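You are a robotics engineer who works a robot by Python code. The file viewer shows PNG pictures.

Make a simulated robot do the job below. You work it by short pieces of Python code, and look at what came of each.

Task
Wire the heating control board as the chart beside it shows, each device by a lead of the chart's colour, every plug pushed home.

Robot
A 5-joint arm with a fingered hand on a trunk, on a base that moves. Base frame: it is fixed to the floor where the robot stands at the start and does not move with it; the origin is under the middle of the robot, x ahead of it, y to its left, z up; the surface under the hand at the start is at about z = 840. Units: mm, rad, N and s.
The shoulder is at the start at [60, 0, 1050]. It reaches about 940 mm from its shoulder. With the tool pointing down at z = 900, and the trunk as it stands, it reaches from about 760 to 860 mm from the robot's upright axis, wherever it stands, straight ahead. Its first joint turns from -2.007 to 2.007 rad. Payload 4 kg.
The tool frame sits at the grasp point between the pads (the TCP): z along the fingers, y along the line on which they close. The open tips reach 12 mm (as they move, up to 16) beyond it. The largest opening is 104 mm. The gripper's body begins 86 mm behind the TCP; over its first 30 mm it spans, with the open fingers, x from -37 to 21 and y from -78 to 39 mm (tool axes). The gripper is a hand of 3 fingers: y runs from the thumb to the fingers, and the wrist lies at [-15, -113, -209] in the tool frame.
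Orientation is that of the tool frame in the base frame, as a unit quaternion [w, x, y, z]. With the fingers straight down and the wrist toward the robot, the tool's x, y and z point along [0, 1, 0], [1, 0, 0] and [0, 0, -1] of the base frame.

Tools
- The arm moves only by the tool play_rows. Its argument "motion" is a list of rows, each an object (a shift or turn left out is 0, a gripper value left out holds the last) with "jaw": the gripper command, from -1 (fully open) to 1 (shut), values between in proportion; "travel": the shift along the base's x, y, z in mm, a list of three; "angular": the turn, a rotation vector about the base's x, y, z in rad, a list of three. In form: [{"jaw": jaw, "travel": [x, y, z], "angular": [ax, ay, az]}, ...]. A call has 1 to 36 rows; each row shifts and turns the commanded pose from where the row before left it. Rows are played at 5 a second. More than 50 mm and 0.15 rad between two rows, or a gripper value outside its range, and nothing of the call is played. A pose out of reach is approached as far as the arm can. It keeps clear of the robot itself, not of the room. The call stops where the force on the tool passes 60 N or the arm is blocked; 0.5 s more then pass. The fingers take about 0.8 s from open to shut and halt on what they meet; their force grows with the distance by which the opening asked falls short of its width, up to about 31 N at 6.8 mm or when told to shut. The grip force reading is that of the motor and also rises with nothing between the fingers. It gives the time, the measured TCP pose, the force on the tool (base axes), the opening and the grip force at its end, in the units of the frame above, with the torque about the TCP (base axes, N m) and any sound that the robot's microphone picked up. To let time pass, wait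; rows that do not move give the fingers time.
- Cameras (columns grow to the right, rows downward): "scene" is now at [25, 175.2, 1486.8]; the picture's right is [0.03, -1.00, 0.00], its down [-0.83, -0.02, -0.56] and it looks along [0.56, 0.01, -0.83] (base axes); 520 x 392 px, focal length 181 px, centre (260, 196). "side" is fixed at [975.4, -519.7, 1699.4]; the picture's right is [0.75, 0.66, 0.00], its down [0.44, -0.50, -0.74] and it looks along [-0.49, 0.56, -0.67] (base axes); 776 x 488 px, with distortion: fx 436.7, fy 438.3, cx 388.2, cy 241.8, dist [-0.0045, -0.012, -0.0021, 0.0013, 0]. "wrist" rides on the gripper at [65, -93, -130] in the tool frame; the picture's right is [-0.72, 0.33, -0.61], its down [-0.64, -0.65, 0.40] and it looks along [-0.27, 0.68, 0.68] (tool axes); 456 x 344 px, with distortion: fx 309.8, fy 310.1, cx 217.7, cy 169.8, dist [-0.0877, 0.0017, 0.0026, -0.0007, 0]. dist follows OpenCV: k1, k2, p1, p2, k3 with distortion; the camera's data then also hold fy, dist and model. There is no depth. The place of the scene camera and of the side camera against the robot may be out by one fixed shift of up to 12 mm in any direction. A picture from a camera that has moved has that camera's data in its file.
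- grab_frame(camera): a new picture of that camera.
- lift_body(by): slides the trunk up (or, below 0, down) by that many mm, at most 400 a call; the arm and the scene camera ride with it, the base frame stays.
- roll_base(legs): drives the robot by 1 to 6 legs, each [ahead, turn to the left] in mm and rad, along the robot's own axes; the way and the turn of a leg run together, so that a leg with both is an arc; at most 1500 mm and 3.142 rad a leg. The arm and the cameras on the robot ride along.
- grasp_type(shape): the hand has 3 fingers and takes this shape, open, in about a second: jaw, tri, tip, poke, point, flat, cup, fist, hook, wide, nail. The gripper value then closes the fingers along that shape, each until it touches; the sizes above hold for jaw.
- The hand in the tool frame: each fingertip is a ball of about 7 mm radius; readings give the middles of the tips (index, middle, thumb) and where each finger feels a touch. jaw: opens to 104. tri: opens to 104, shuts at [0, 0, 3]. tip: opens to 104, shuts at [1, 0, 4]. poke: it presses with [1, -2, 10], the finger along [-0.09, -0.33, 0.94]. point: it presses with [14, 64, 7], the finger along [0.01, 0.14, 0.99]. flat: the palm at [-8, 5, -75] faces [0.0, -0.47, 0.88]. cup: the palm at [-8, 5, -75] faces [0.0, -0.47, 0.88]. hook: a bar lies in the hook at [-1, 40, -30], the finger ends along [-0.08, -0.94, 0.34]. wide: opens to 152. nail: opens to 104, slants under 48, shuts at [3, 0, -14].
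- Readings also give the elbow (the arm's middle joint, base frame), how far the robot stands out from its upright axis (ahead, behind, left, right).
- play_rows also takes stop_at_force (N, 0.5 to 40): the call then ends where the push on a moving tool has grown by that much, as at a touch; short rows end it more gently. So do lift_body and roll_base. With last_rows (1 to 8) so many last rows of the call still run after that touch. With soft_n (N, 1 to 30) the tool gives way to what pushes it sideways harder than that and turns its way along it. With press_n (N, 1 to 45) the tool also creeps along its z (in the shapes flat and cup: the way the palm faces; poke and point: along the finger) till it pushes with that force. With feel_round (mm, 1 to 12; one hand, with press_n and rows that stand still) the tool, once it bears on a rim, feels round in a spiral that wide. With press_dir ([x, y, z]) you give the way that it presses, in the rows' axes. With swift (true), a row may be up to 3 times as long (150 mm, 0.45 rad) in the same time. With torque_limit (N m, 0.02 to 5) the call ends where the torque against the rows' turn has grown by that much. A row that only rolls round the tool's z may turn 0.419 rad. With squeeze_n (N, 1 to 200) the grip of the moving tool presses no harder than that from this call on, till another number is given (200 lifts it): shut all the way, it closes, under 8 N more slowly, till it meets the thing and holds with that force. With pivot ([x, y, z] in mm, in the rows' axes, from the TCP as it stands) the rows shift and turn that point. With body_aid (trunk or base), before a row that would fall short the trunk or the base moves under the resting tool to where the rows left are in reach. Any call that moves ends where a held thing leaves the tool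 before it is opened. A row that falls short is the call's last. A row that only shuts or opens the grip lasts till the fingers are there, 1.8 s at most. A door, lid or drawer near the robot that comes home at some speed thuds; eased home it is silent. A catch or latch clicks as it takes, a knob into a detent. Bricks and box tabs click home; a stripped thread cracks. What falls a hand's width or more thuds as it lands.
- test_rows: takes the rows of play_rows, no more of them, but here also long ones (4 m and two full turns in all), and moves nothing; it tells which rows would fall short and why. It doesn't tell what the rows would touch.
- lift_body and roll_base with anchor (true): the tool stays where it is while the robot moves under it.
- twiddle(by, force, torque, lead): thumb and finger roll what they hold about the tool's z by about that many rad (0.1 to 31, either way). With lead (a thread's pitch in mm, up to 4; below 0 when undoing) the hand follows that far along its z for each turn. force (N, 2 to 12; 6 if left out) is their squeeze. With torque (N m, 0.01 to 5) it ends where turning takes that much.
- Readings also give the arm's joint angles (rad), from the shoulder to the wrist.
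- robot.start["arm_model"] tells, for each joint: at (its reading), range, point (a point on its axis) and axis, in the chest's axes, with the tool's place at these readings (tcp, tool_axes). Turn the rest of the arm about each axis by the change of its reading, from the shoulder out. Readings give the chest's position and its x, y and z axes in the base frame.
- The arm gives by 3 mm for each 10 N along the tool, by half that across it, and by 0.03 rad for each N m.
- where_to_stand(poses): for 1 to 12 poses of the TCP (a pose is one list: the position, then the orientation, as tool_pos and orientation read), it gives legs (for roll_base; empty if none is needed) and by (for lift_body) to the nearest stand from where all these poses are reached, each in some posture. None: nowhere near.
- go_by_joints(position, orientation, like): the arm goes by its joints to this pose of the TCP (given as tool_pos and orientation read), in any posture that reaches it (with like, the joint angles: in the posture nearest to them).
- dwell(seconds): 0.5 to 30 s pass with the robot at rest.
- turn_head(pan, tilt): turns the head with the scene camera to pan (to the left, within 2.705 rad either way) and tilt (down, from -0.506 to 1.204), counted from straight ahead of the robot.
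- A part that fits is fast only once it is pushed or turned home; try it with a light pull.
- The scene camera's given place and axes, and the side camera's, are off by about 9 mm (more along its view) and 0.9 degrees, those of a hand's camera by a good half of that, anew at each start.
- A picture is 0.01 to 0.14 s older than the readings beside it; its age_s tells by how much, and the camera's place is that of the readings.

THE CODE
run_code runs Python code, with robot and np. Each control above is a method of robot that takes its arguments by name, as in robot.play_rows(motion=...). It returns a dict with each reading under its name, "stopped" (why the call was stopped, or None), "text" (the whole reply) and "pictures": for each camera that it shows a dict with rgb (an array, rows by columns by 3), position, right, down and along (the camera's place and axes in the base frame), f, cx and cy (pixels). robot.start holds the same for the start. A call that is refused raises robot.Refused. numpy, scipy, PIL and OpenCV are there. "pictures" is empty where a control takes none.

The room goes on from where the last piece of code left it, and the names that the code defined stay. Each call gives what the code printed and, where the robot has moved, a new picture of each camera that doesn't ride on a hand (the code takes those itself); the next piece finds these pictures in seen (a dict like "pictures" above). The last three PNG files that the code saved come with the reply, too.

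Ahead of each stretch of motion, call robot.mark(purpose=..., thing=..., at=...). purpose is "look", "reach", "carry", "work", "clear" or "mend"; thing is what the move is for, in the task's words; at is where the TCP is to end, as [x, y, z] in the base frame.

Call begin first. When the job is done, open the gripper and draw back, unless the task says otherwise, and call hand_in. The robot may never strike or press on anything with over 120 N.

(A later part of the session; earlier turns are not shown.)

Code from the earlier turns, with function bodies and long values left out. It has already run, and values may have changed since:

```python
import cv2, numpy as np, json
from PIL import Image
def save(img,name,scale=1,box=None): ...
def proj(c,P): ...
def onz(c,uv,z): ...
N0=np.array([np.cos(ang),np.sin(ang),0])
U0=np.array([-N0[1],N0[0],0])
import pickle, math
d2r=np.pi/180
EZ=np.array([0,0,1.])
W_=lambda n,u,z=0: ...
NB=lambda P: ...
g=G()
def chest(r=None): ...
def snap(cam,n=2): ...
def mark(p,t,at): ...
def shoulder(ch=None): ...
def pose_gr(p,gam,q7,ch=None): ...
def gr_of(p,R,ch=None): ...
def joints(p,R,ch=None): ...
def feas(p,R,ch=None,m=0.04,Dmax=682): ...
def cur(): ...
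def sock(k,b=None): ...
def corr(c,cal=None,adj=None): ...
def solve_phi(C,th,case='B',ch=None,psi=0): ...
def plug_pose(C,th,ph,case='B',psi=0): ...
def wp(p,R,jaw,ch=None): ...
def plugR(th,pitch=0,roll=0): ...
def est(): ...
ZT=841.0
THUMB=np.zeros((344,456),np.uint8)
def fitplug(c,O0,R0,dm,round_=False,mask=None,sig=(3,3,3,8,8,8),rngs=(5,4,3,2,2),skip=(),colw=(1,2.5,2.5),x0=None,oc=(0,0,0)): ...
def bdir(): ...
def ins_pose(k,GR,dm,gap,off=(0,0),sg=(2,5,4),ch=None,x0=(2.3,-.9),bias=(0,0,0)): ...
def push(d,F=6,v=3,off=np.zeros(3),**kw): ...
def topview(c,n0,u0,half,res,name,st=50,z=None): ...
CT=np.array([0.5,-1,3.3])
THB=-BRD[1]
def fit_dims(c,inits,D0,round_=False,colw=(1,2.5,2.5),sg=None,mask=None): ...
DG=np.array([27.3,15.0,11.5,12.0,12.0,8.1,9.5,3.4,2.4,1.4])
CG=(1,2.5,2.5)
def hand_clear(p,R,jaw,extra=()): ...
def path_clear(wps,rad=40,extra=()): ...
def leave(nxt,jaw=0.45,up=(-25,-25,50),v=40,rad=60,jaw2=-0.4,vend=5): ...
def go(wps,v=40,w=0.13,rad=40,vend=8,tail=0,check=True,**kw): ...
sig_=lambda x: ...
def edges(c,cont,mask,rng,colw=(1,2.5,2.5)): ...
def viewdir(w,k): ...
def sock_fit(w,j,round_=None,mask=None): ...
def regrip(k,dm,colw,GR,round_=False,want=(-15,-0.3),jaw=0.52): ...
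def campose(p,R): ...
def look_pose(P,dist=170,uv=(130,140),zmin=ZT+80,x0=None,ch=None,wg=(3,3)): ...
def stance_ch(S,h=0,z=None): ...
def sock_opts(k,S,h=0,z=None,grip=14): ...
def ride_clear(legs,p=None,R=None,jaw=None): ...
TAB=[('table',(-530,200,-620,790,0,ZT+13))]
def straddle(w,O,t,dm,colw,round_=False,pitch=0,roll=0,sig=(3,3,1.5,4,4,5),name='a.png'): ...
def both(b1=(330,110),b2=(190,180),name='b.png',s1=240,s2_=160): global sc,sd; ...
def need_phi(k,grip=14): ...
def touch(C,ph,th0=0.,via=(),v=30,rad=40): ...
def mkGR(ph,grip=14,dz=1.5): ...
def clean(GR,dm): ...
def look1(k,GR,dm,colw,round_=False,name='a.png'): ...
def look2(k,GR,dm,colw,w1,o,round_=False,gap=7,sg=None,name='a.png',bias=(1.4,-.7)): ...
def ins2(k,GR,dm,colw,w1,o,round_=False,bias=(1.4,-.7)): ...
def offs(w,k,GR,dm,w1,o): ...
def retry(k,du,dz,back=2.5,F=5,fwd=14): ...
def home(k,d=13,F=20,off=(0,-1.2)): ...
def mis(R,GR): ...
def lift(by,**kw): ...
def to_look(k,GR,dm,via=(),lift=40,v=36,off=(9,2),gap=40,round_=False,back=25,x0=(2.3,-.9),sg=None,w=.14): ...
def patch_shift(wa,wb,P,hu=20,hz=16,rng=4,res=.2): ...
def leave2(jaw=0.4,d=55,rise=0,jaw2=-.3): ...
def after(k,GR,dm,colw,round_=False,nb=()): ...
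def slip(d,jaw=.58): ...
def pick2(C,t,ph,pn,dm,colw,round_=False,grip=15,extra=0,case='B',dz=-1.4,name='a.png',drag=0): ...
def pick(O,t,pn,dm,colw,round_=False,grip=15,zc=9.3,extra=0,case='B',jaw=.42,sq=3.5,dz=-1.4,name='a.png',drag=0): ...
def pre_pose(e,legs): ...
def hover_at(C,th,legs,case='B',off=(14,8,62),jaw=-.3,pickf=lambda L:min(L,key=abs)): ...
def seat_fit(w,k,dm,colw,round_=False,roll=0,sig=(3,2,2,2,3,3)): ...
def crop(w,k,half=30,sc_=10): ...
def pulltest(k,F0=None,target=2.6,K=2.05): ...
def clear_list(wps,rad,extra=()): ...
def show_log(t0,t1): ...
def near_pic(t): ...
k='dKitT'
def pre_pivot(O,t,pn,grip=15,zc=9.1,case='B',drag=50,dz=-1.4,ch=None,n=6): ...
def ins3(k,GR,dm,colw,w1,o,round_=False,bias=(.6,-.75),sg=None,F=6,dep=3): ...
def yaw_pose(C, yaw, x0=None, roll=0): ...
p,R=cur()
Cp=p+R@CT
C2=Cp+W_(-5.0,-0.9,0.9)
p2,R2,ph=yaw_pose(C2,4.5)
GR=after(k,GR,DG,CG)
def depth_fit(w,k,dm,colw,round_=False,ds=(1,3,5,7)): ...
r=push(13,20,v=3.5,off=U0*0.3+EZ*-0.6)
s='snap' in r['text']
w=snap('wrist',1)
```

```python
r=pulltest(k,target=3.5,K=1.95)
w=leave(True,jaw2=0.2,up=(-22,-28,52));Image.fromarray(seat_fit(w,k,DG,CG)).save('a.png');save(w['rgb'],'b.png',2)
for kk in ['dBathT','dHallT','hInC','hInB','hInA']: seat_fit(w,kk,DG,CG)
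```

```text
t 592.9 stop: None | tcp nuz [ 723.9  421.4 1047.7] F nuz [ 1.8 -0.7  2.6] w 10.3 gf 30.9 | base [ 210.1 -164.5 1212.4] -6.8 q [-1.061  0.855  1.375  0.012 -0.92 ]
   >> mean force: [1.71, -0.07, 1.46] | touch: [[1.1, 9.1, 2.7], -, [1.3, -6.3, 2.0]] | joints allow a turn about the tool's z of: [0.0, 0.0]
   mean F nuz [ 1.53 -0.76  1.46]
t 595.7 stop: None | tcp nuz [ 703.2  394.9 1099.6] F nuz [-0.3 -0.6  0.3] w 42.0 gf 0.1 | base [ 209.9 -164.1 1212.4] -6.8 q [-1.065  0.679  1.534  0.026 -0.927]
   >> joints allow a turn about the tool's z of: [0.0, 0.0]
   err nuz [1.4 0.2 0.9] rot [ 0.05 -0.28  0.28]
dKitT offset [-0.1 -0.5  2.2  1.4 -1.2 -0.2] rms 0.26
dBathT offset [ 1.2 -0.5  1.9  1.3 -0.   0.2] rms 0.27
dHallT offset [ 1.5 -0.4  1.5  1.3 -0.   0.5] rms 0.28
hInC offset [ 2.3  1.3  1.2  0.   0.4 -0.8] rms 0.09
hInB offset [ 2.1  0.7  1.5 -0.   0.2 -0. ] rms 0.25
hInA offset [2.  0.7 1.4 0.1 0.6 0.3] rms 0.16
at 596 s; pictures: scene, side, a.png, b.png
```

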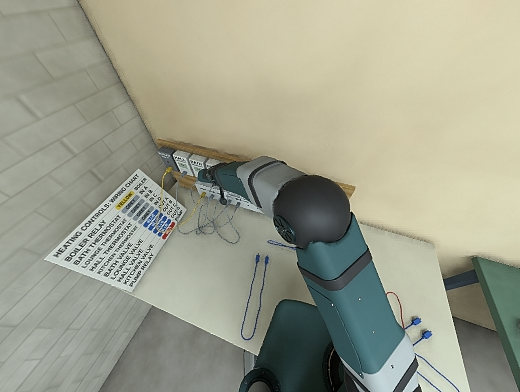

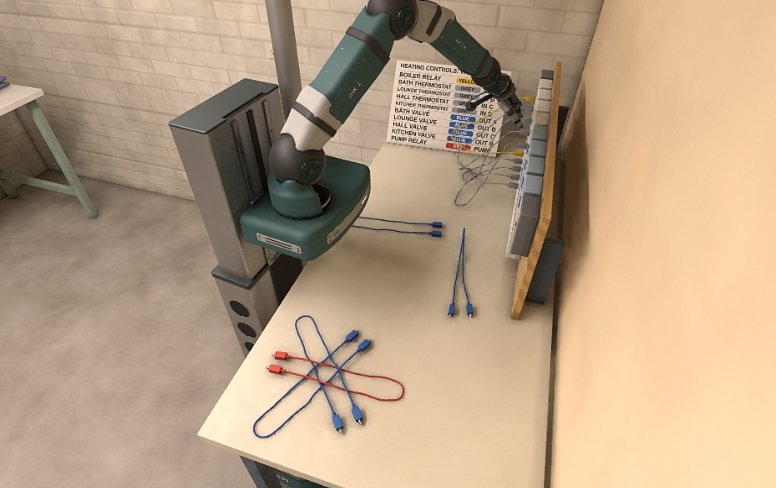

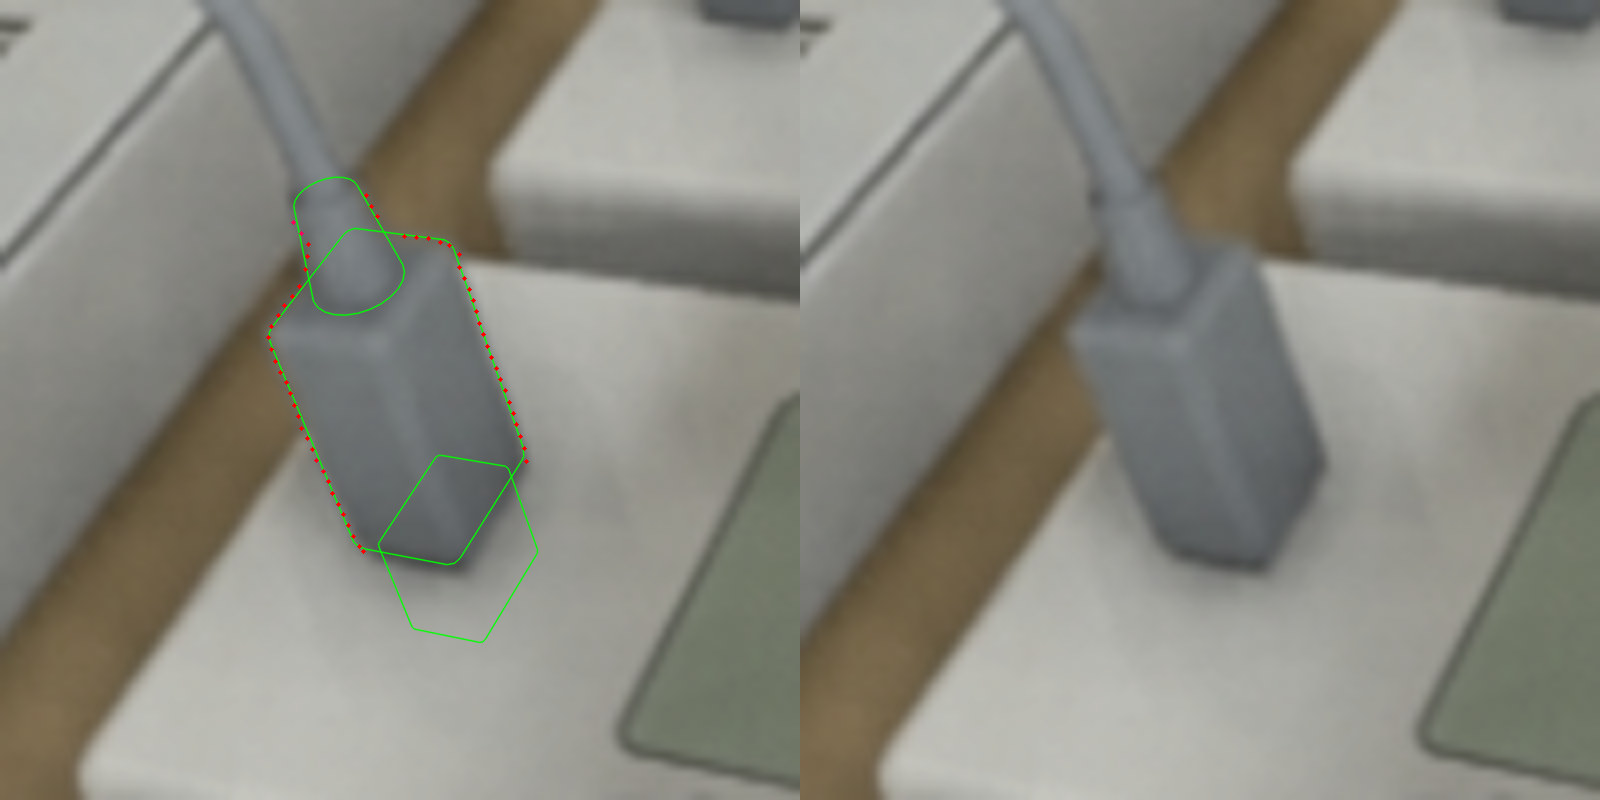

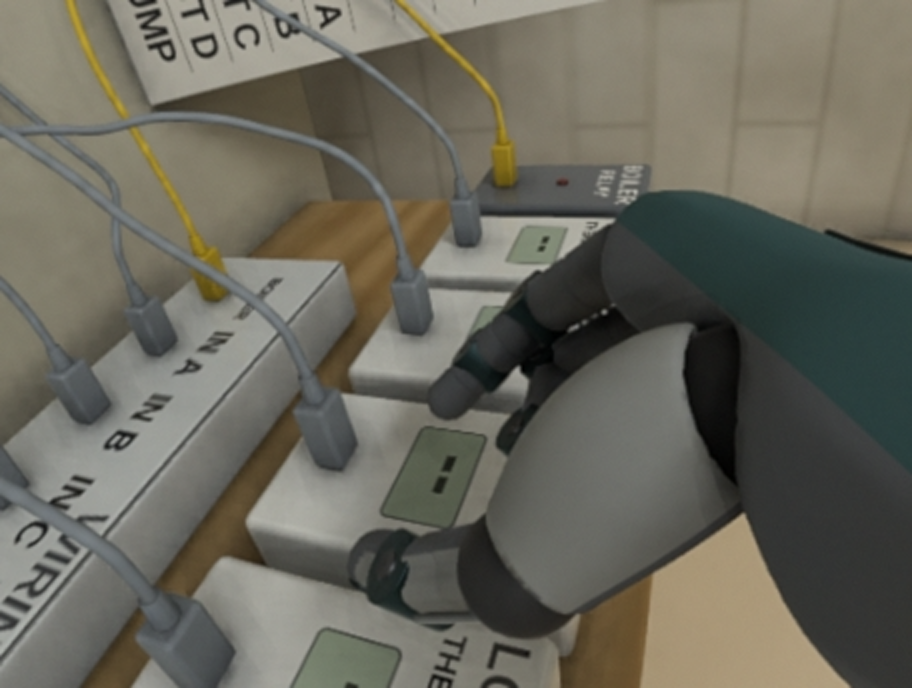

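```python
k='dLoungeT';g.thing='lounge thermostat plug'
C=sock(k)-bdir()*16.5+EZ*1.5;p2,R2,ph=yaw_pose(C,0);e=wp(p2,R2,.35)
PL=[('plugL',(-45,0,331,349,1036,1052)),('plugK',(-45,0,415,433,1036,1052))]
wps=[(p2+W_(-16,6,48),e[1],e[2],.35),(p2+W_(-6,0,22),e[1],e[2],.35)];print(path_clear(wps,[22,5],PL))
mark('mend',g.thing,p2)
go(wps,v=28,w=.12,rad=[22,5],vend=4)
w=snap('wrist',2);pz,O_,R_=straddle(w,sock(k)-bdir()*1.5,THB,DG,CG,sig=(3,2,2,3,3,4));seat_fit(w,'dKitT',DG,CG);pass
```

```text
(13.2, 'plugL', array([ 1., 22.,  4.]))
t 596.9 stop: None | tcp nuz [ 715.6  339.9 1070.8] F nuz [0.3 0.7 0. ] w 32.1 gf 0.0 | base [ 209.8 -164.2 1212.4] -6.8 q [-0.998  0.644  1.688 -0.086 -0.916]
   >> joints allow a turn about the tool's z of: [0.0, 0.0]
   err nuz [ 0.5 -0.5 -0. ] rot [ 0.26 -0.21 -0.09]
offset [ 2.  -1.3  3.5  3.2 -0.7 -0.2] rms 0.24 n 64 pinch in plug [-19.8   1.9  22. ] front [ 739.6  337.8 1048.1]
dKitT offset [-0.  -1.   2.7  2.6 -1.4  0.5] rms 0.34
at 597 s; pictures: scene, side, a.png
```

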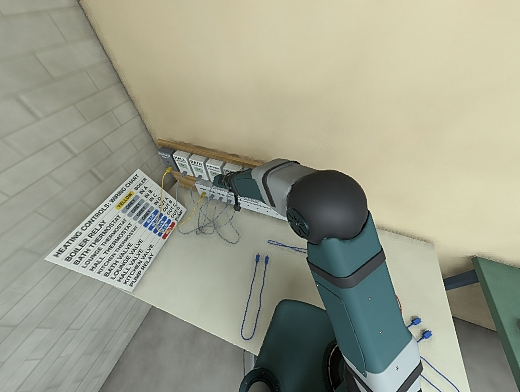

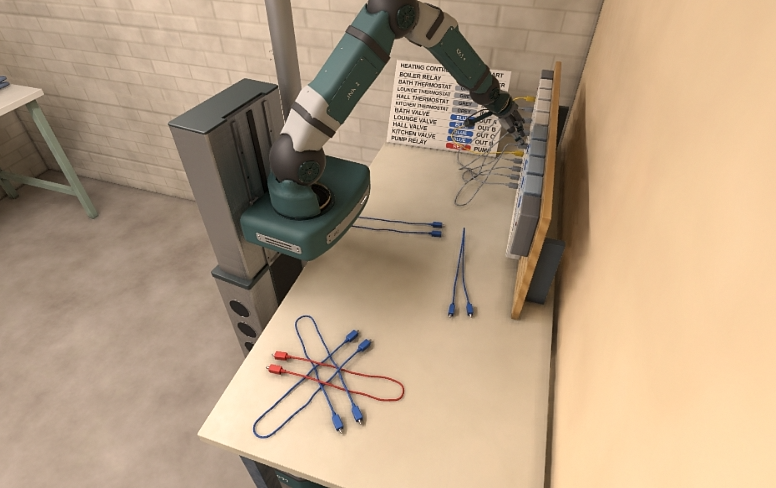

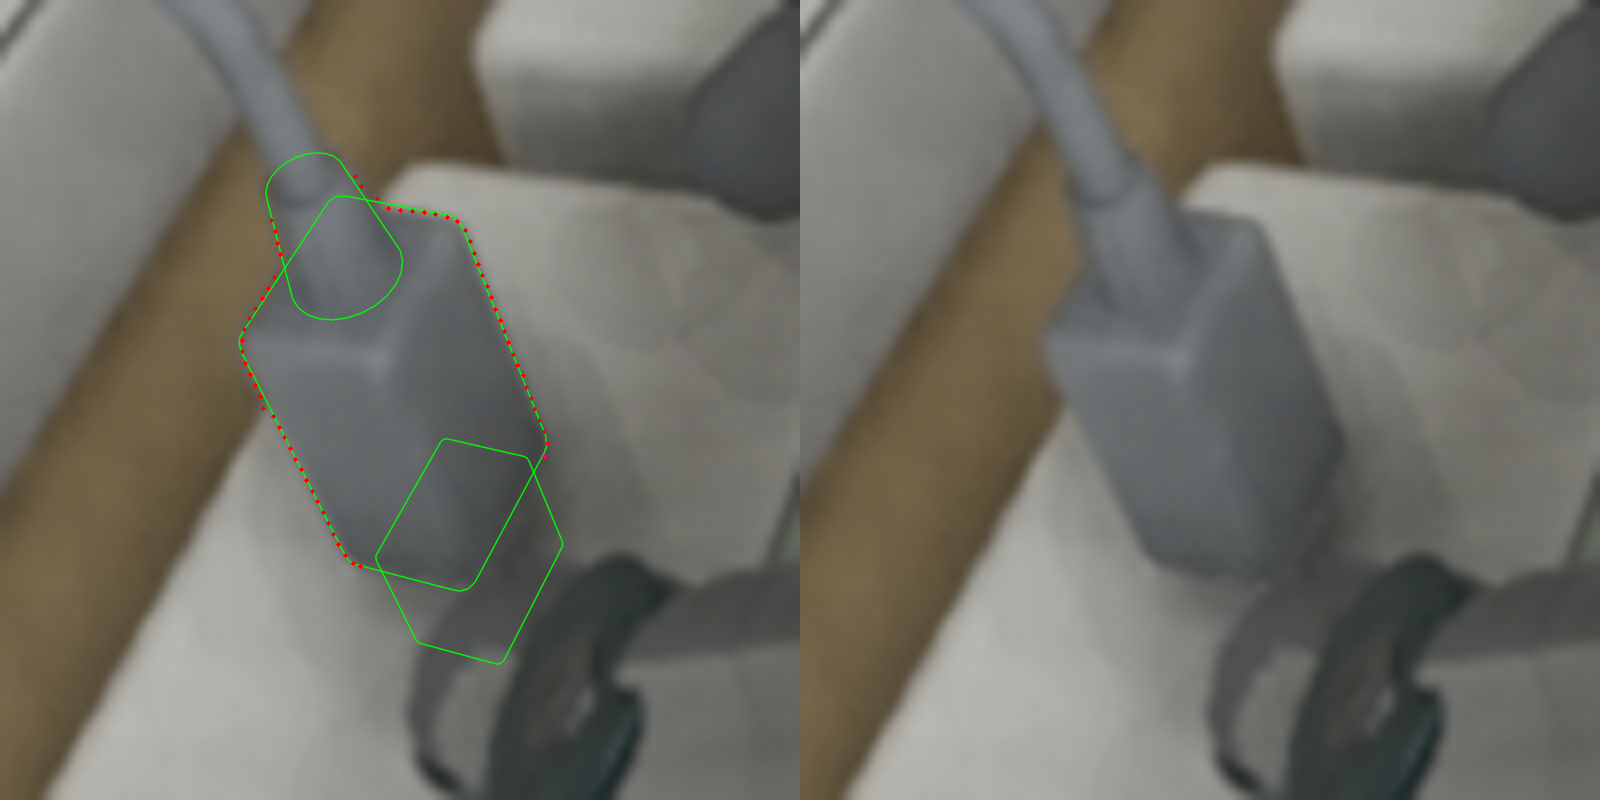

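```python
sd=snap('side',2);sc=snap('scene',2)
a=topview(sd,500,30,280,.62,None);b=topview(sc,500,30,280,.62,None);Image.fromarray(np.hstack([a,b])).save('a.png')
print(NB(shoulder()))
DB=np.array([25,15,14,9,4.5,4.5,9.5,4.1,2.8,1.4])
for kk in ['hOutA','hOutB','hOutC','hOutD','hPump','dLoungeV','dHallV','dKitV','dBathV','dPump']:
    out=[]
    for ph in (25,32,40,48,56):
        G_=mkGR(ph*d2r,14,0);best=None
        for x0 in [(2.3,-.9),(1.8,-.8),(1.2,-.4),(2.6,-1.2)]:
            p,R=ins_pose(kk,G_,DB,-9,sg=(600,2,2),x0=x0);m=mis(R,G_)
            if np.abs(m[1:]).max()<1 and (best is None or abs(m[0])<abs(best[0])): best=(round(m[0]),feas(p,R),hand_clear(p,R,1)[:2])
        out.append((ph,best))
    print(kk,out)
```

```text
[ 269.415 -171.251 1212.4  ]
hOutA [(25, (-17, True, (3.6, 'hub'))), (32, (-12, True, (5.9, 'hub'))), (40, (-5, True, (6.0, 'hub'))), (48, (4, True, (6.1, 'hub'))), (56, (17, True, (6.1, 'hub')))]
hOutB [(25, (-20, True, (3.6, 'hub'))), (32, (-15, True, (5.9, 'hub'))), (40, (-9, True, (6.0, 'hub'))), (48, (-3, True, (6.1, 'hub'))), (56, (5, True, (6.1, 'hub')))]
hOutC [(25, (-22, True, (3.6, 'hub'))), (32, (-18, True, (5.9, 'hub'))), (40, (-14, True, (6.0, 'hub'))), (48, (-9, True, (6.1, 'hub'))), (56, (-4, True, (6.1, 'hub')))]
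hOutD [(25, (-24, True, (3.6, 'hub'))), (32, (-21, True, (5.9, 'hub'))), (40, (-18, True, (6.0, 'hub'))), (48, (-15, True, (6.1, 'hub'))), (56, (-11, True, (6.1, 'hub')))]
hPump [(25, (-27, True, (3.6, 'hub'))), (32, (-24, True, (5.9, 'hub'))), (40, (-22, True, (6.0, 'hub'))), (48, (-20, True, (6.1, 'hub'))), (56, (-19, True, (6.1, 'hub')))]
dLoungeV [(25, (-18, True, (3.5, 'dev'))), (32, (-13, True, (5.8, 'dev'))), (40, (-6, True, (5.9, 'dev'))), (48, (2, True, (6.0, 'dev'))), (56, (13, True, (6.1, 'dev')))]
dHallV [(25, (-22, True, (3.5, 'dev'))), (32, (-18, True, (5.8, 'dev'))), (40, (-14, True, (5.9, 'dev'))), (48, (-9, True, (6.0, 'dev'))), (56, (-4, True, (6.1, 'dev')))]
dKitV [(25, (-26, True, (3.5, 'dev'))), (32, (-23, True, (5.8, 'dev'))), (40, (-21, True, (5.9, 'dev'))), (48, (-18, True, (6.0, 'dev'))), (56, (-17, True, (6.1, 'dev')))]
dBathV [(25, (-30, True, (3.5, 'dev'))), (32, (-29, True, (5.8, 'dev'))), (40, (-28, True, (5.9, 'dev'))), (48, (-27, True, (6.0, 'dev'))), (56, (-28, True, (6.1, 'dev')))]
dPump [(25, (-34, True, (3.5, 'dev'))), (32, (-34, True, (5.8, 'dev'))), (40, (-34, True, (5.9, 'dev'))), (48, (-35, True, (6.0, 'dev'))), (56, (-38, True, (6.1, 'dev')))]
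at 597 s; pictures: a.png
```

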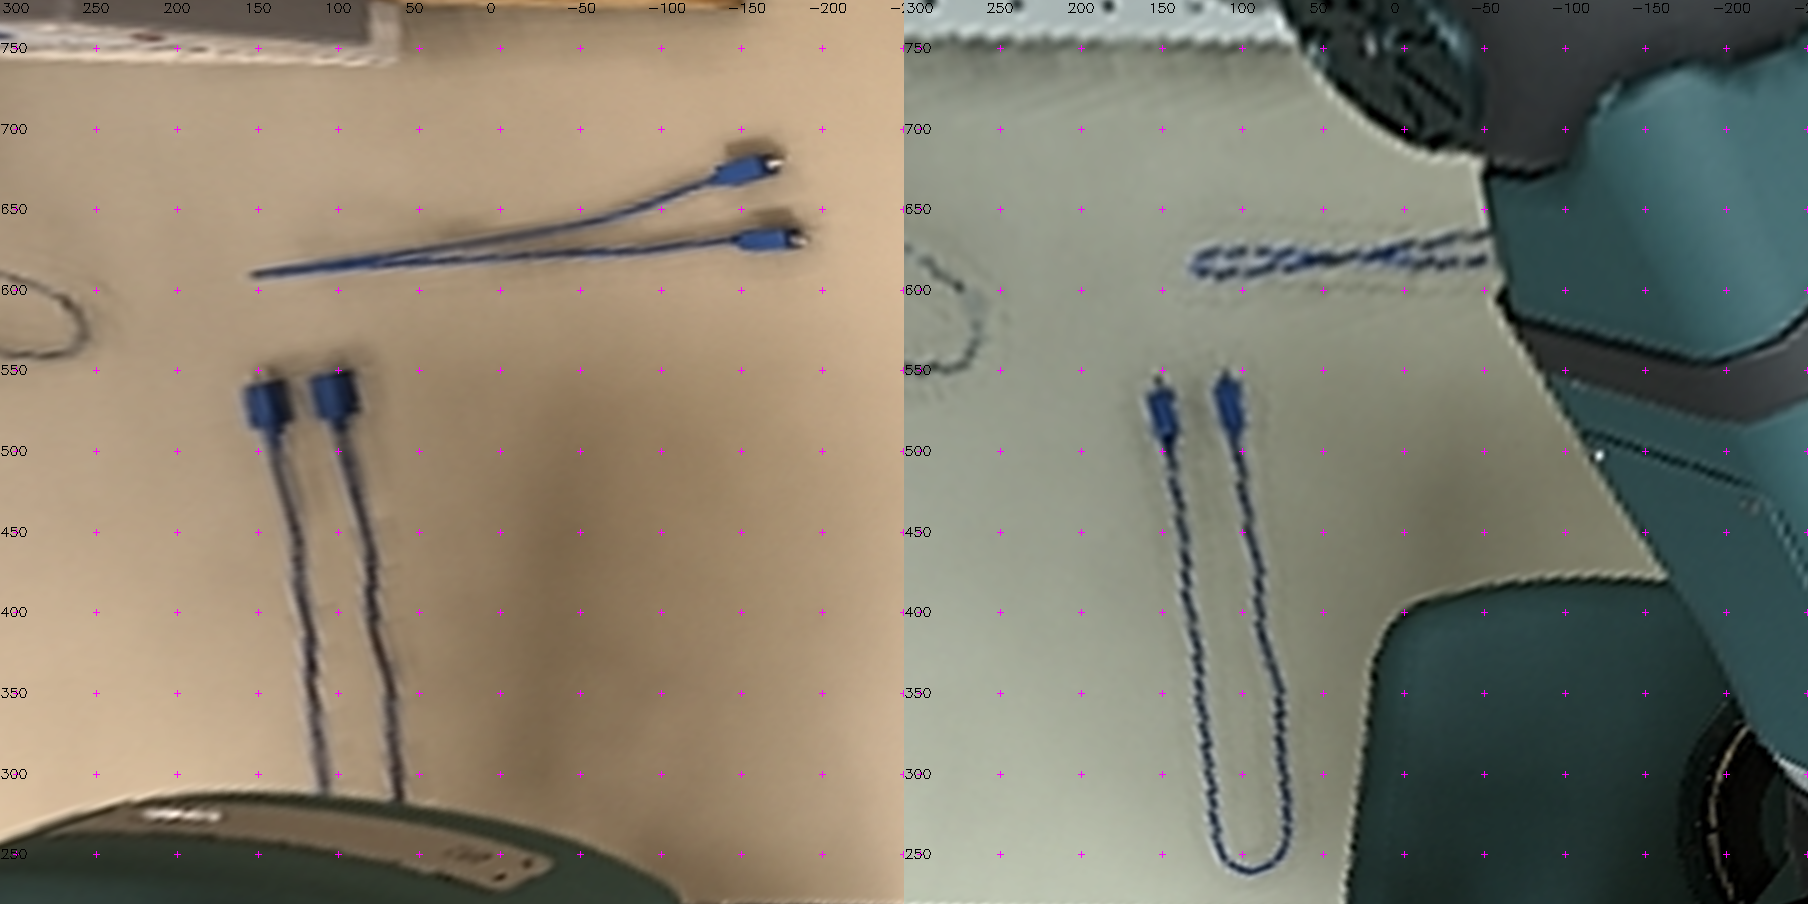

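```python
IN_BLUE=lambda L:0.12+0.88*sig_((-7-L[:,2])/2)
IN_RED=lambda L:0.12+0.88*sig_((L[:,1]-12)/3)
g.inside=IN_BLUE;CB=(1,2,2)
q=near_pic(558.3);c=corr(q)
for px in [(251,77),(236,56)]: print(NB(onz(c,np.array(px,float),ZT+7)).round(1))
xs,dm_=fit_dims(c,[(631,-172,-86*d2r),(674,-162,-72*d2r)],DB,True,colw=CB,sg=np.array([3,3,3,3,.5,.5,1,.5,.3,.3]))
```

```text
[ 628.9 -166.1  848. ]
[ 672.3 -151.6  848. ]
[ 629.127 -177.255   -1.54   675.256 -161.645   -1.259    0.002] [26.206 12.768 13.927  8.867  4.654  4.5    9.467  4.039  2.779  1.443]
at 597 s; pictures: a.png
```

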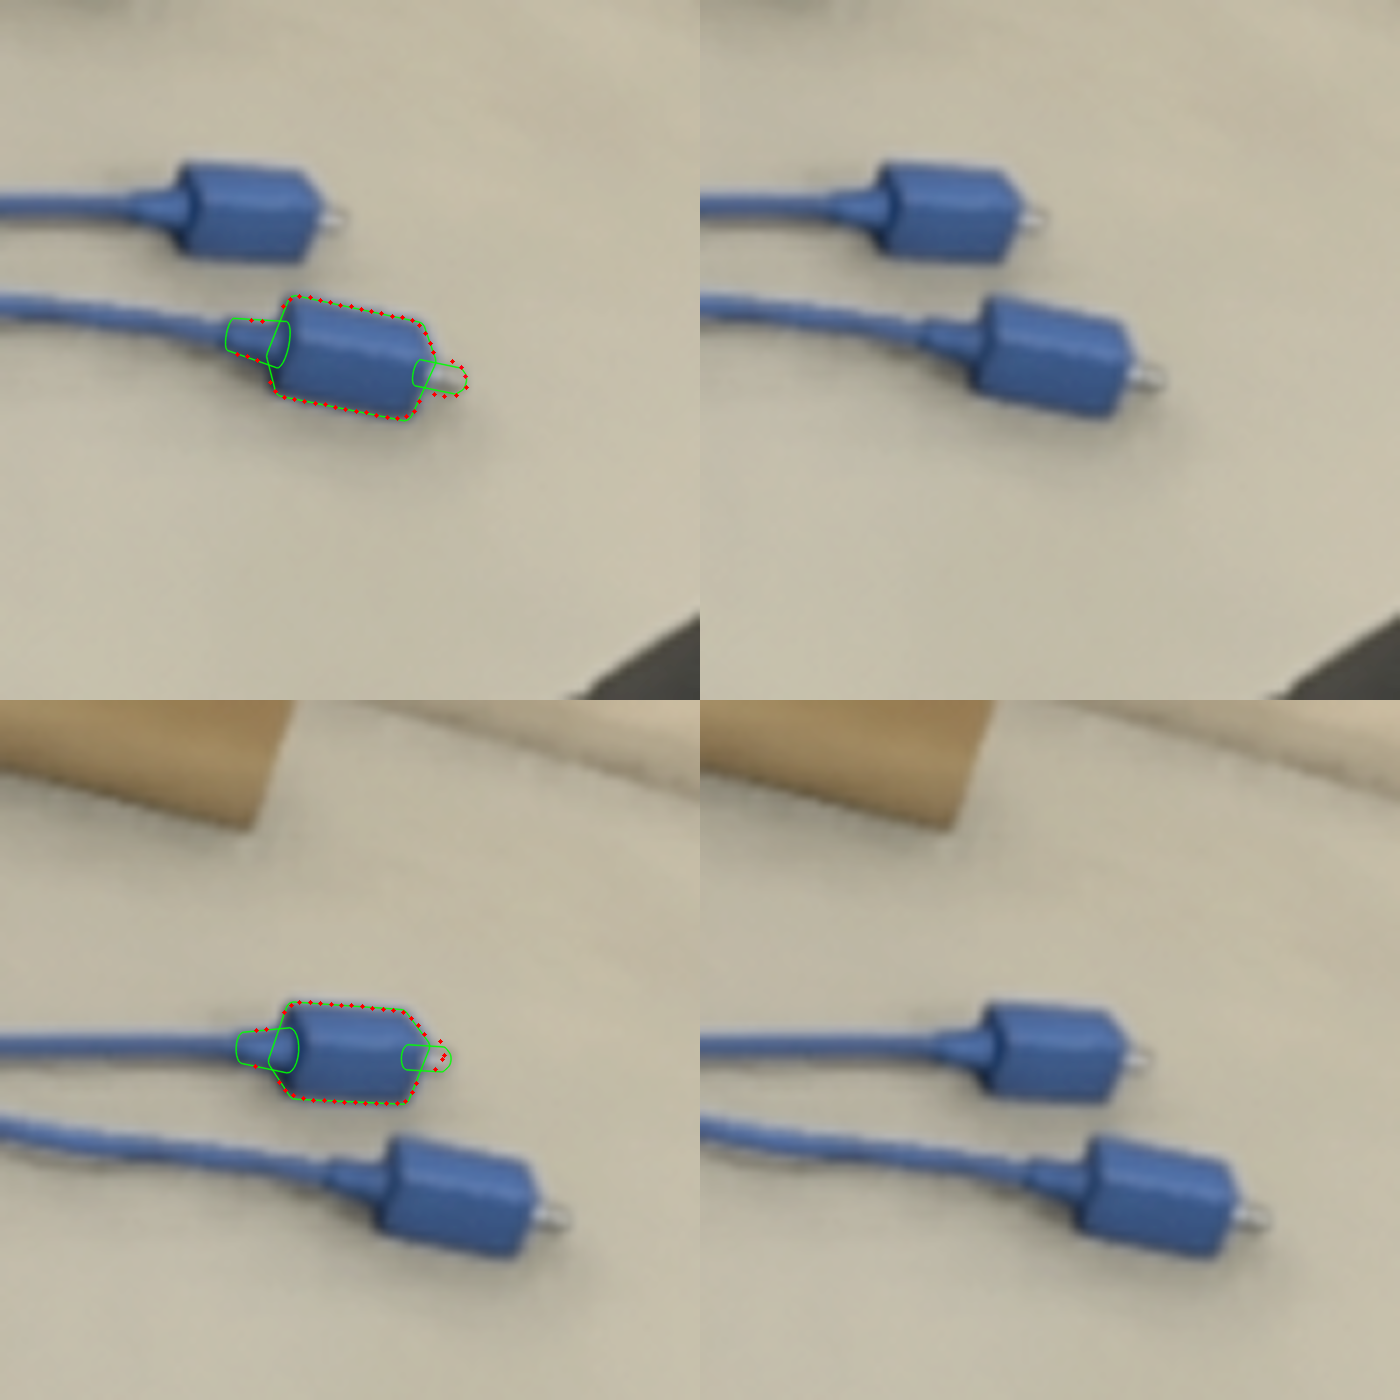

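```python
DB=np.array([26.2,13.4,13.4,9,4.7,4.7,9.5,4.05,2.8,1.4]);g.thing='blue lead';g.roll=0
th=-88*d2r;C=W_(628.6,-163,ZT+9.5)
e=hover_at(C,th,[[0,0]],off=(14,8,58),jaw=-.3);p,R=cur();gm,q7,_=gr_of(p,R)
wps=[(p+W_(-30,-10,34),gm,q7,.1),(W_(620,80,1060),(gm+e[1])/2,(q7+e[2])/2,-.3),(e[0]+EZ*50,)+e[1:],e];print(path_clear(wps,[20,100,40],TAB+PL))
mark('reach',g.thing,C)
go(wps,v=44,w=.145,rad=[20,100,40],vend=6)
w=snap('wrist',2);save(w['rgb'],'b.png',2)
xs,dm_=fit_dims(corr(w),[(629,-177,-88*d2r)],DB,True,colw=CB,sg=np.array([2,2,2,2,.5,.5,1,.5,.3,.3]),mask=THUMB*0)
```

```text
phi 2 joints (array([-0.104,  0.811,  2.505, -0.821, -0.061]), 288.45652369326064) wrist r 247.0
(21.3, 'dev', array([  0., -30.,   3.]))
Traceback (most recent call last):
  File "code257", line 6, in <module>
    go(wps,v=44,w=.145,rad=[20,100,40],vend=6)
    ~~^^^^^^^^^^^^^^^^^^^^^^^^^^^^^^^^^^^^^^^^
  File "code106", line 4, in go
    if bad: raise Exception('infeasible rows %s of %d %s'%(bad,len(rows),joints(*poses[bad[0]])))
            ^^^^^^^^^^^^^^^^^^^^^^^^^^^^^^^^^^^^^^^^^^^^^^^^^^^^^^^^^^^^^^^^^^^^^^^^^^^^^^^^^^^^^
Exception: infeasible rows [9, 10, 11, 12, 13, 14, 15, 16, 17] of 18 (array([-0.562,  0.155,  2.589, -0.334, -0.351]), 261.7434700243989)
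at 597 s; pictures: none, as the robot has not moved
```

```python
c0,h0=chest();ch=(c0+EZ*55,h0)
e=hover_at(C,th,[[0,0]],off=(14,8,55),jaw=-.3);print(joints(e[0],pose_gr(*e[:3]),ch),feas(e[0],pose_gr(*e[:3]),ch))
print([ (n_,u_,[round(x/d2r) for x in solve_phi(W_(n_,u_,ZT+9),t_*d2r)]) for n_,u_ in ((527,148),(533,104)) for t_ in (8,4,0,-4)])
```

```text
phi 2 joints (array([-0.104,  0.811,  2.505, -0.821, -0.061]), 288.45652369326064) wrist r 247.0
(array([-0.069,  0.811,  2.527, -0.843, -0.061]), 281.68729005591285) False
[(527, 148, [46]), (527, 148, [39]), (527, 148, [34]), (527, 148, [29]), (533, 104, [55]), (533, 104, [47]), (533, 104, [40]), (533, 104, [35])]
at 597 s; pictures: none, as the robot has not moved
```

```python
mark('reach',g.thing,C)
p,R=cur();print(min(hand_clear(p+EZ*z,R,.35,PL) for z in range(0,81,10)))
lift(80)
e=hover_at(C,th,[[0,0]],off=(14,8,55),jaw=-.3);p,R=cur();gm,q7,_=gr_of(p,R)
wps=[(W_(670,250,1140),gm,q7,.1),(W_(650,30,1010),(gm+e[1])/2,(q7+e[2])/2,-.3),(e[0]+W_(10,15,25),)+e[1:],e];print(path_clear(wps,[50,100,20],TAB+PL))
go(wps,v=44,w=.145,rad=[50,100,20],vend=6)
w=snap('wrist',2);save(w['rgb'],'b.png',2)
xs,dm_=fit_dims(corr(w),[(629,-177,-88*d2r)],DB,True,colw=CB,sg=np.array([2,2,2,2,.5,.5,1,.5,.3,.3]))
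```

```text
(13.0, 'plugL', array([ 1., 22.,  4.]))
t 598.4 stop: None | tcp nuz [ 716.9  340.5 1150.5] F nuz [ 0.1 -0.1 -0.8] w 31.9 gf 0.1 | base [ 210.  -163.7 1293.7] -6.8 q [-1.     0.646  1.688 -0.087 -0.916]
phi 2 joints (array([-0.103,  1.106,  2.348, -0.959, -0.062]), 337.5388491298713) wrist r 247.0
(18.9, 'dev', array([  0., -30.,   3.]))
t 602.6 stop: None | tcp nuz [ 622.9 -175.4  909.5] F nuz [ 0.2  0.  -0.3] w 70.1 gf 0.1 | base [ 209.9 -164.  1293.6] -6.8 q [-0.07   0.908  2.484 -0.897 -0.061]
   >> joints allow a turn about the tool's z of: [0.0, 0.0]
   err nuz [0.9 0.1 0.2] rot [-0.07  0.06  0.03]
[ 629.813 -179.414   -1.53     0.003] [26.778 12.305 14.441  6.685  4.647  4.7    9.507  4.127  2.805  1.451]
at 603 s; pictures: scene, side, b.png, a.png
```

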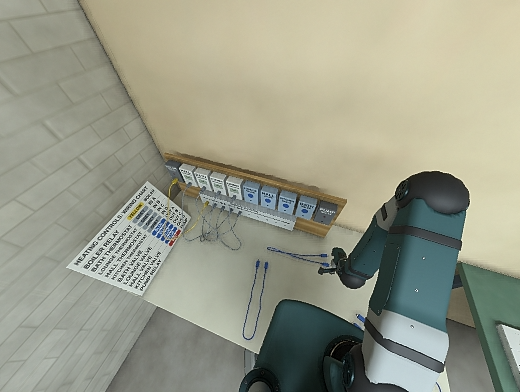

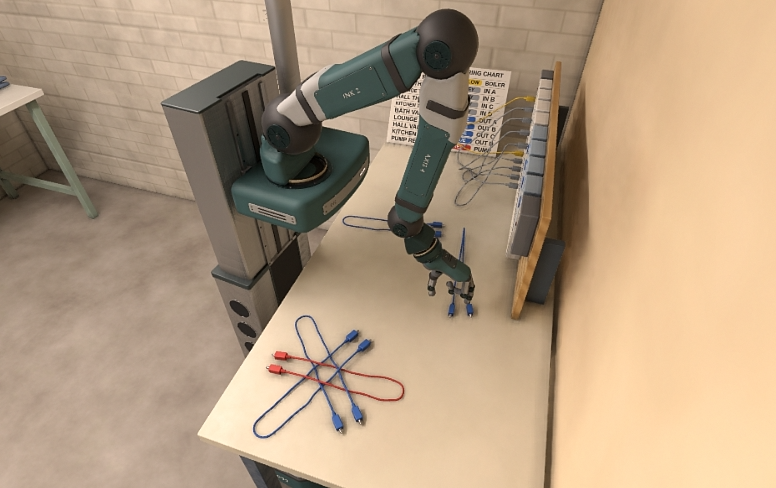

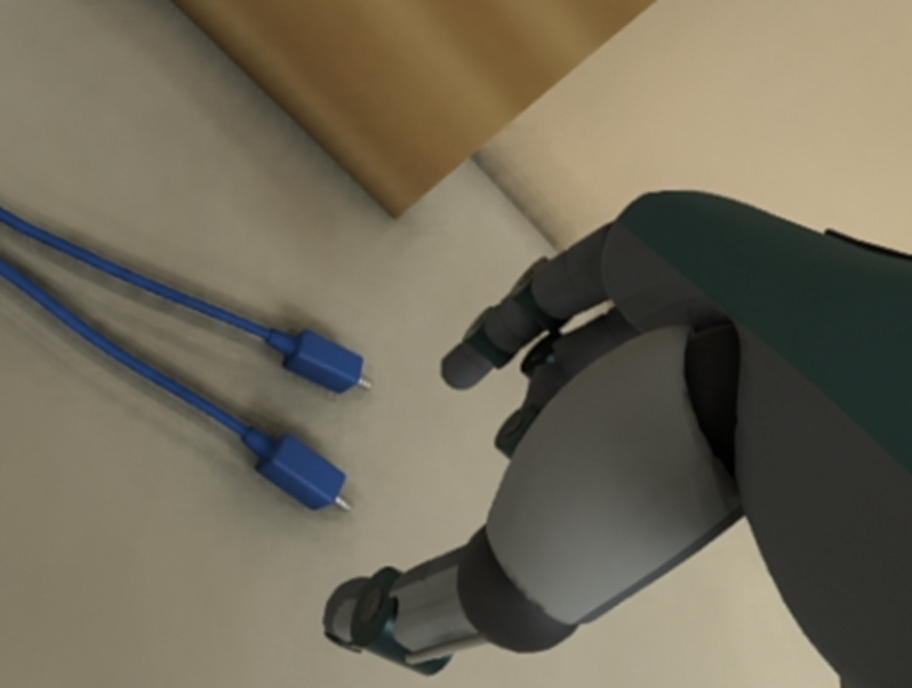

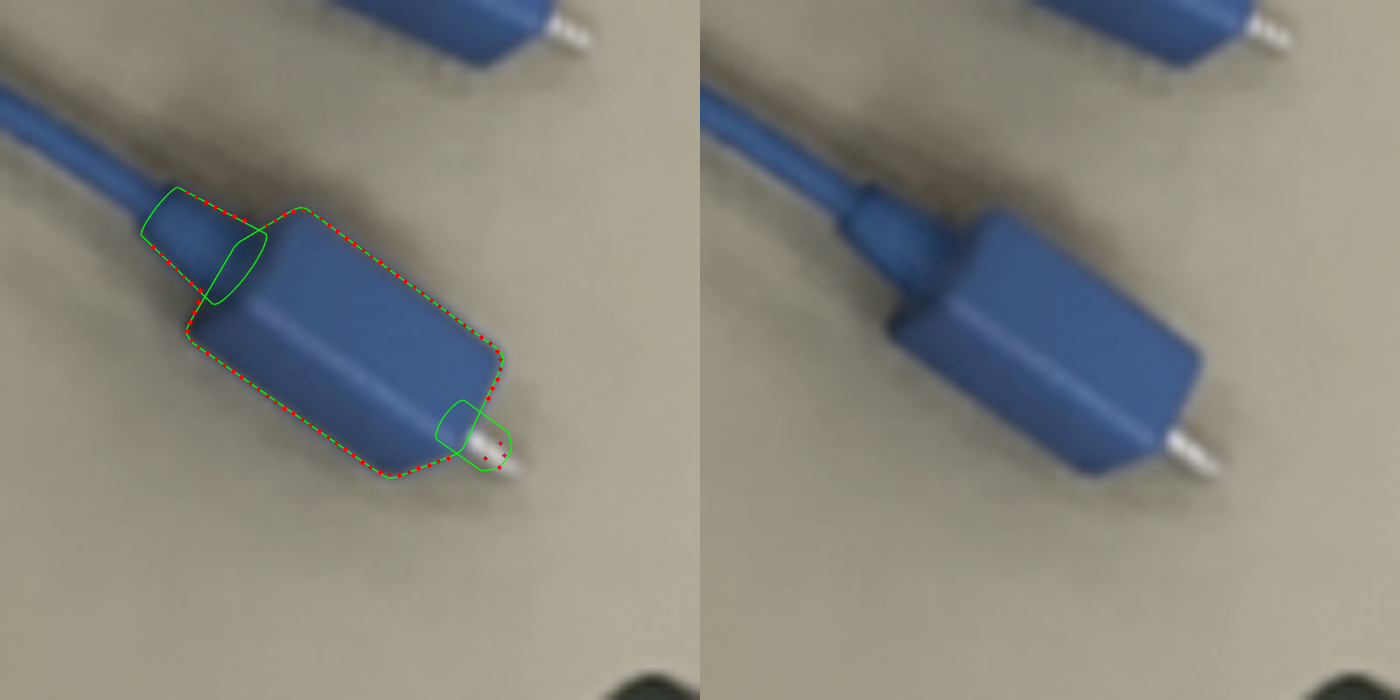

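```python
c=corr(w)
xs,dm_=fit_dims(c,[(629.8,-179.4,-87.7*d2r),(675,-163,-72*d2r)],DB,True,colw=CB,sg=np.array([2,2,2,.01,.01,.5,1,.5,.3,.3]))
O=W_(xs[0],xs[1],ZT+dm_[2]/2);t=xs[2];R=plugR(t)
pts=np.array([O+R[:,0]*l for l in (0,6,8,10,12)]+[O+R[:,0]*6+R[:,1]*y for y in (-3,3)])
uv=proj(c,pts);x0,y0=(uv[0]-18).astype(int);im=cv2.resize(w['rgb'][y0:y0+40,x0:x0+40],None,fx=20,fy=20,interpolation=cv2.INTER_CUBIC);im=np.clip((im.astype(float)-110)*3,0,255).astype(np.uint8);im2=im.copy()
for u_,v_ in uv: cv2.circle(im,(int((u_-x0+.5)*20),int((v_-y0+.5)*20)),3,(255,0,0),-1)
Image.fromarray(np.hstack([im,im2])).save('c.png')
```

```text
[ 629.853 -179.491   -1.53   675.442 -164.151   -1.272    0.007] [26.831 12.391 14.293  9.     4.7    4.7    9.514  4.121  2.811  1.521]
at 603 s; pictures: a.png, c.png
```

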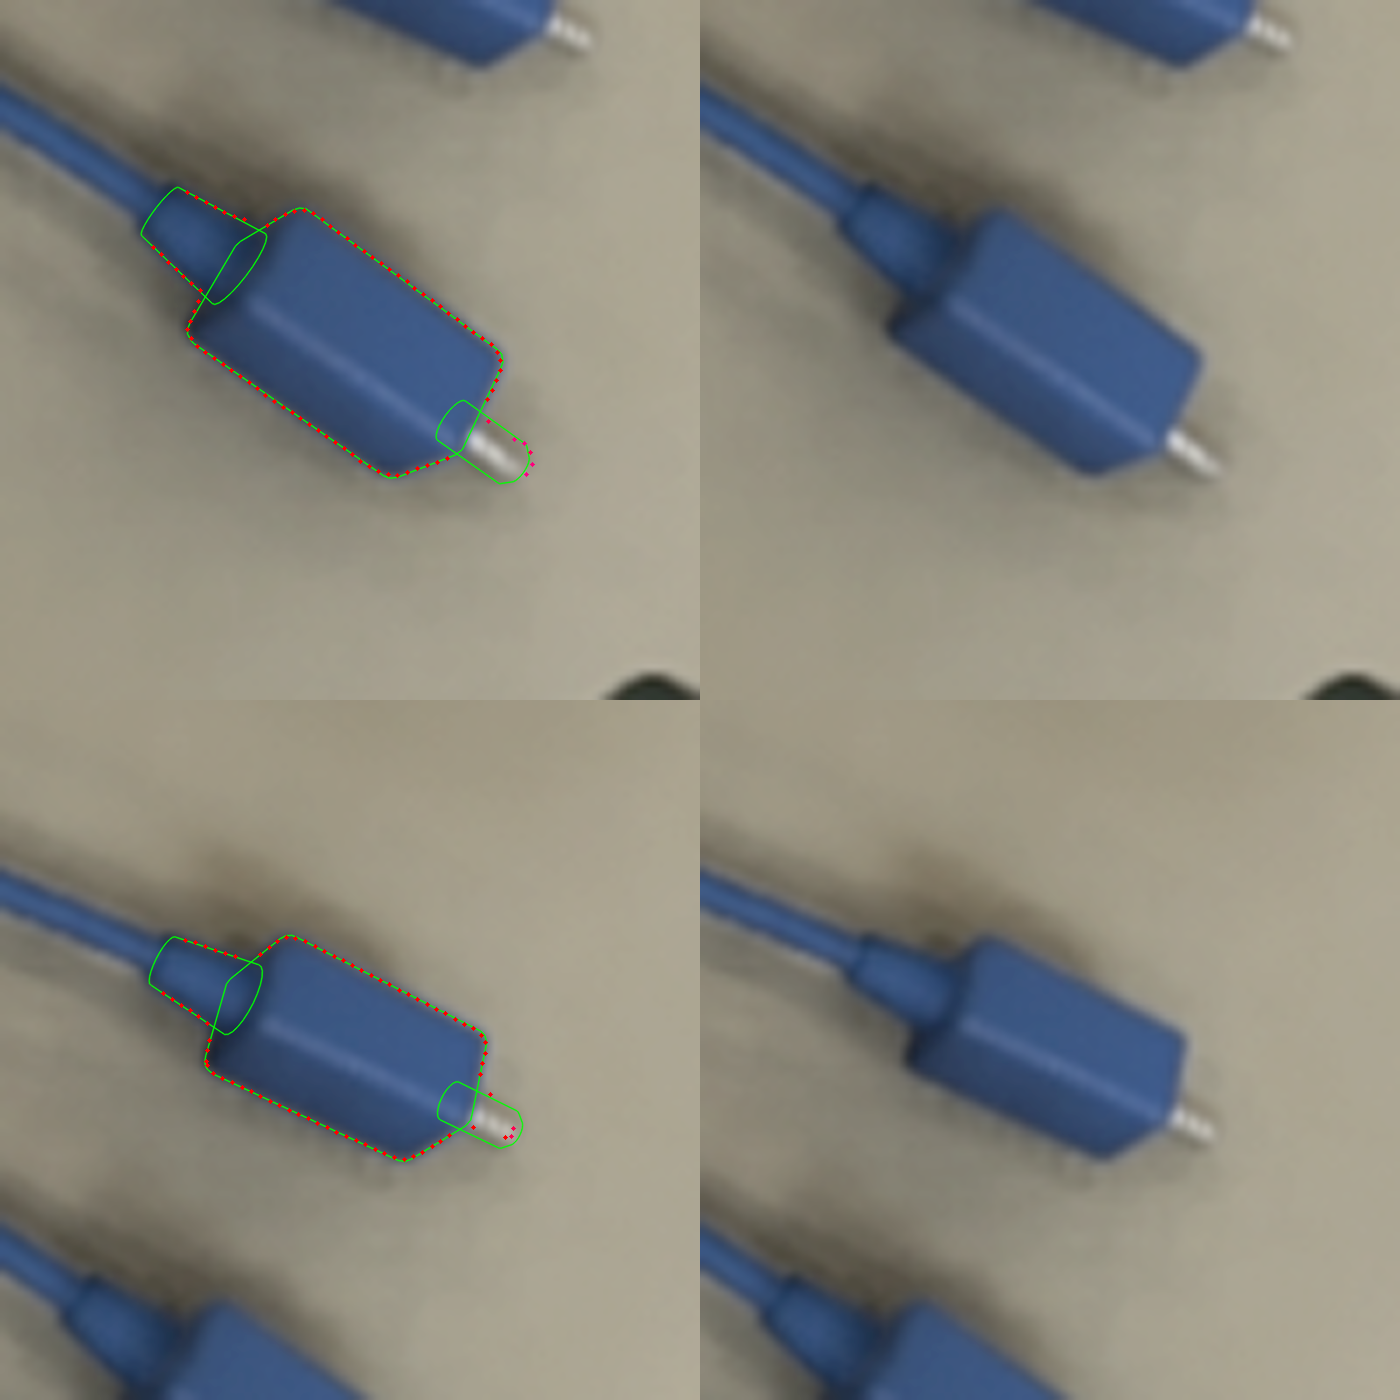

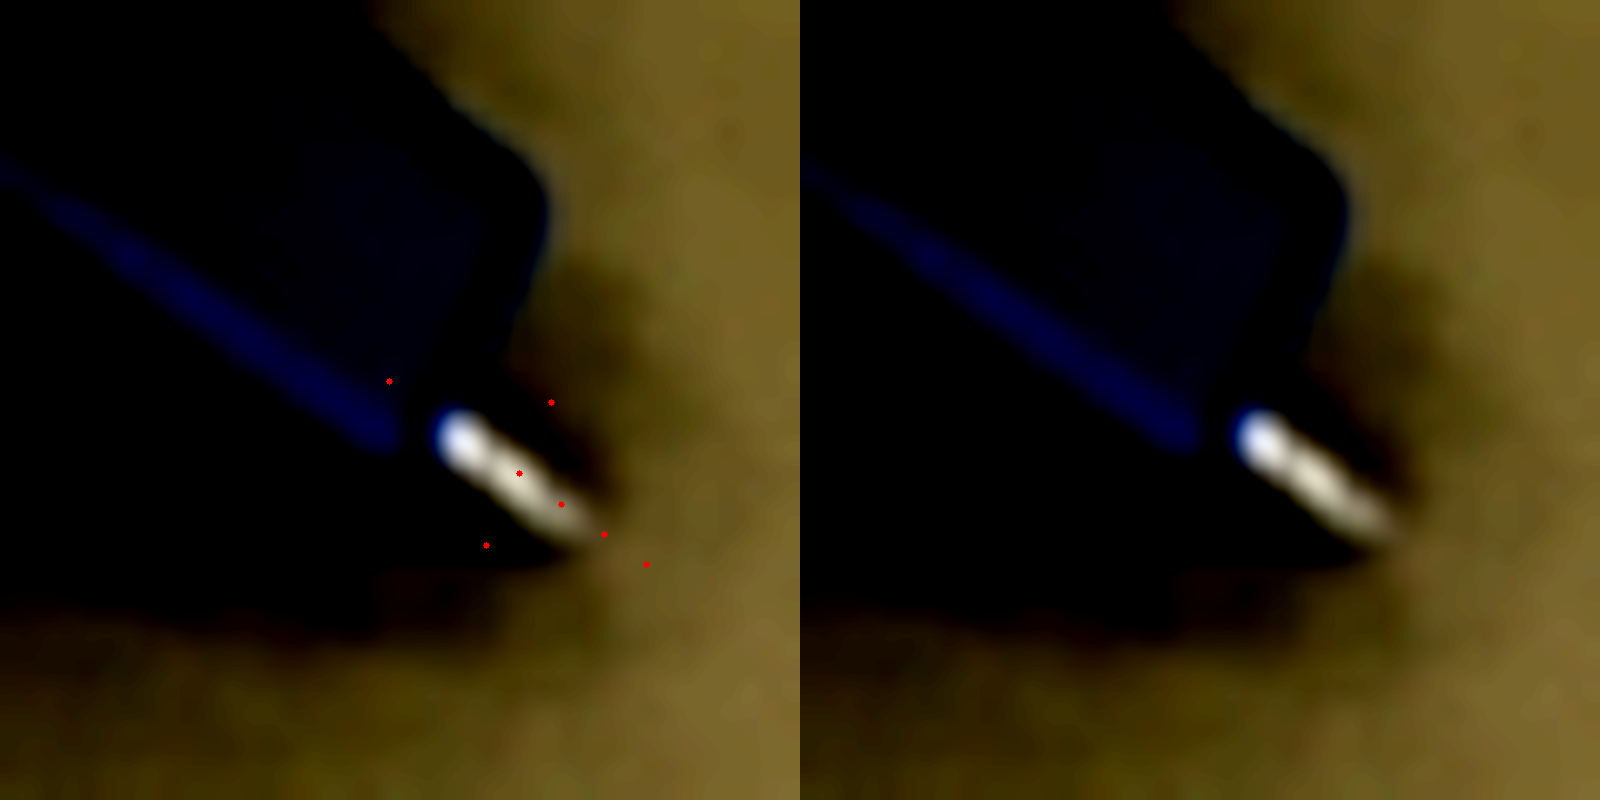

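```python
DB=np.array([26.9,12.4,14.3,9.5,5,5,9.5,4.1,2.8,1.5]);k='hOutA';pn=43*d2r
if pre_pivot(O,t,pn,zc=9.6,drag=5,dz=-1.2):
    GR=pick(O,t,pn,DB,CB,True,drag=5,zc=9.6,dz=-1.2,jaw=.48)
```

```text
C [ 629. -165.  851.] -> [ 633. -163.  849.] [(3, -88, True, 247), (9, -78, True, 246), (16, -68, True, 240), (23, -60, True, 230), (30, -53, True, 217), (36, -48, True, 203), (43, -43, True, 189)]
at 603 s; pictures: none, as the robot has not moved
```

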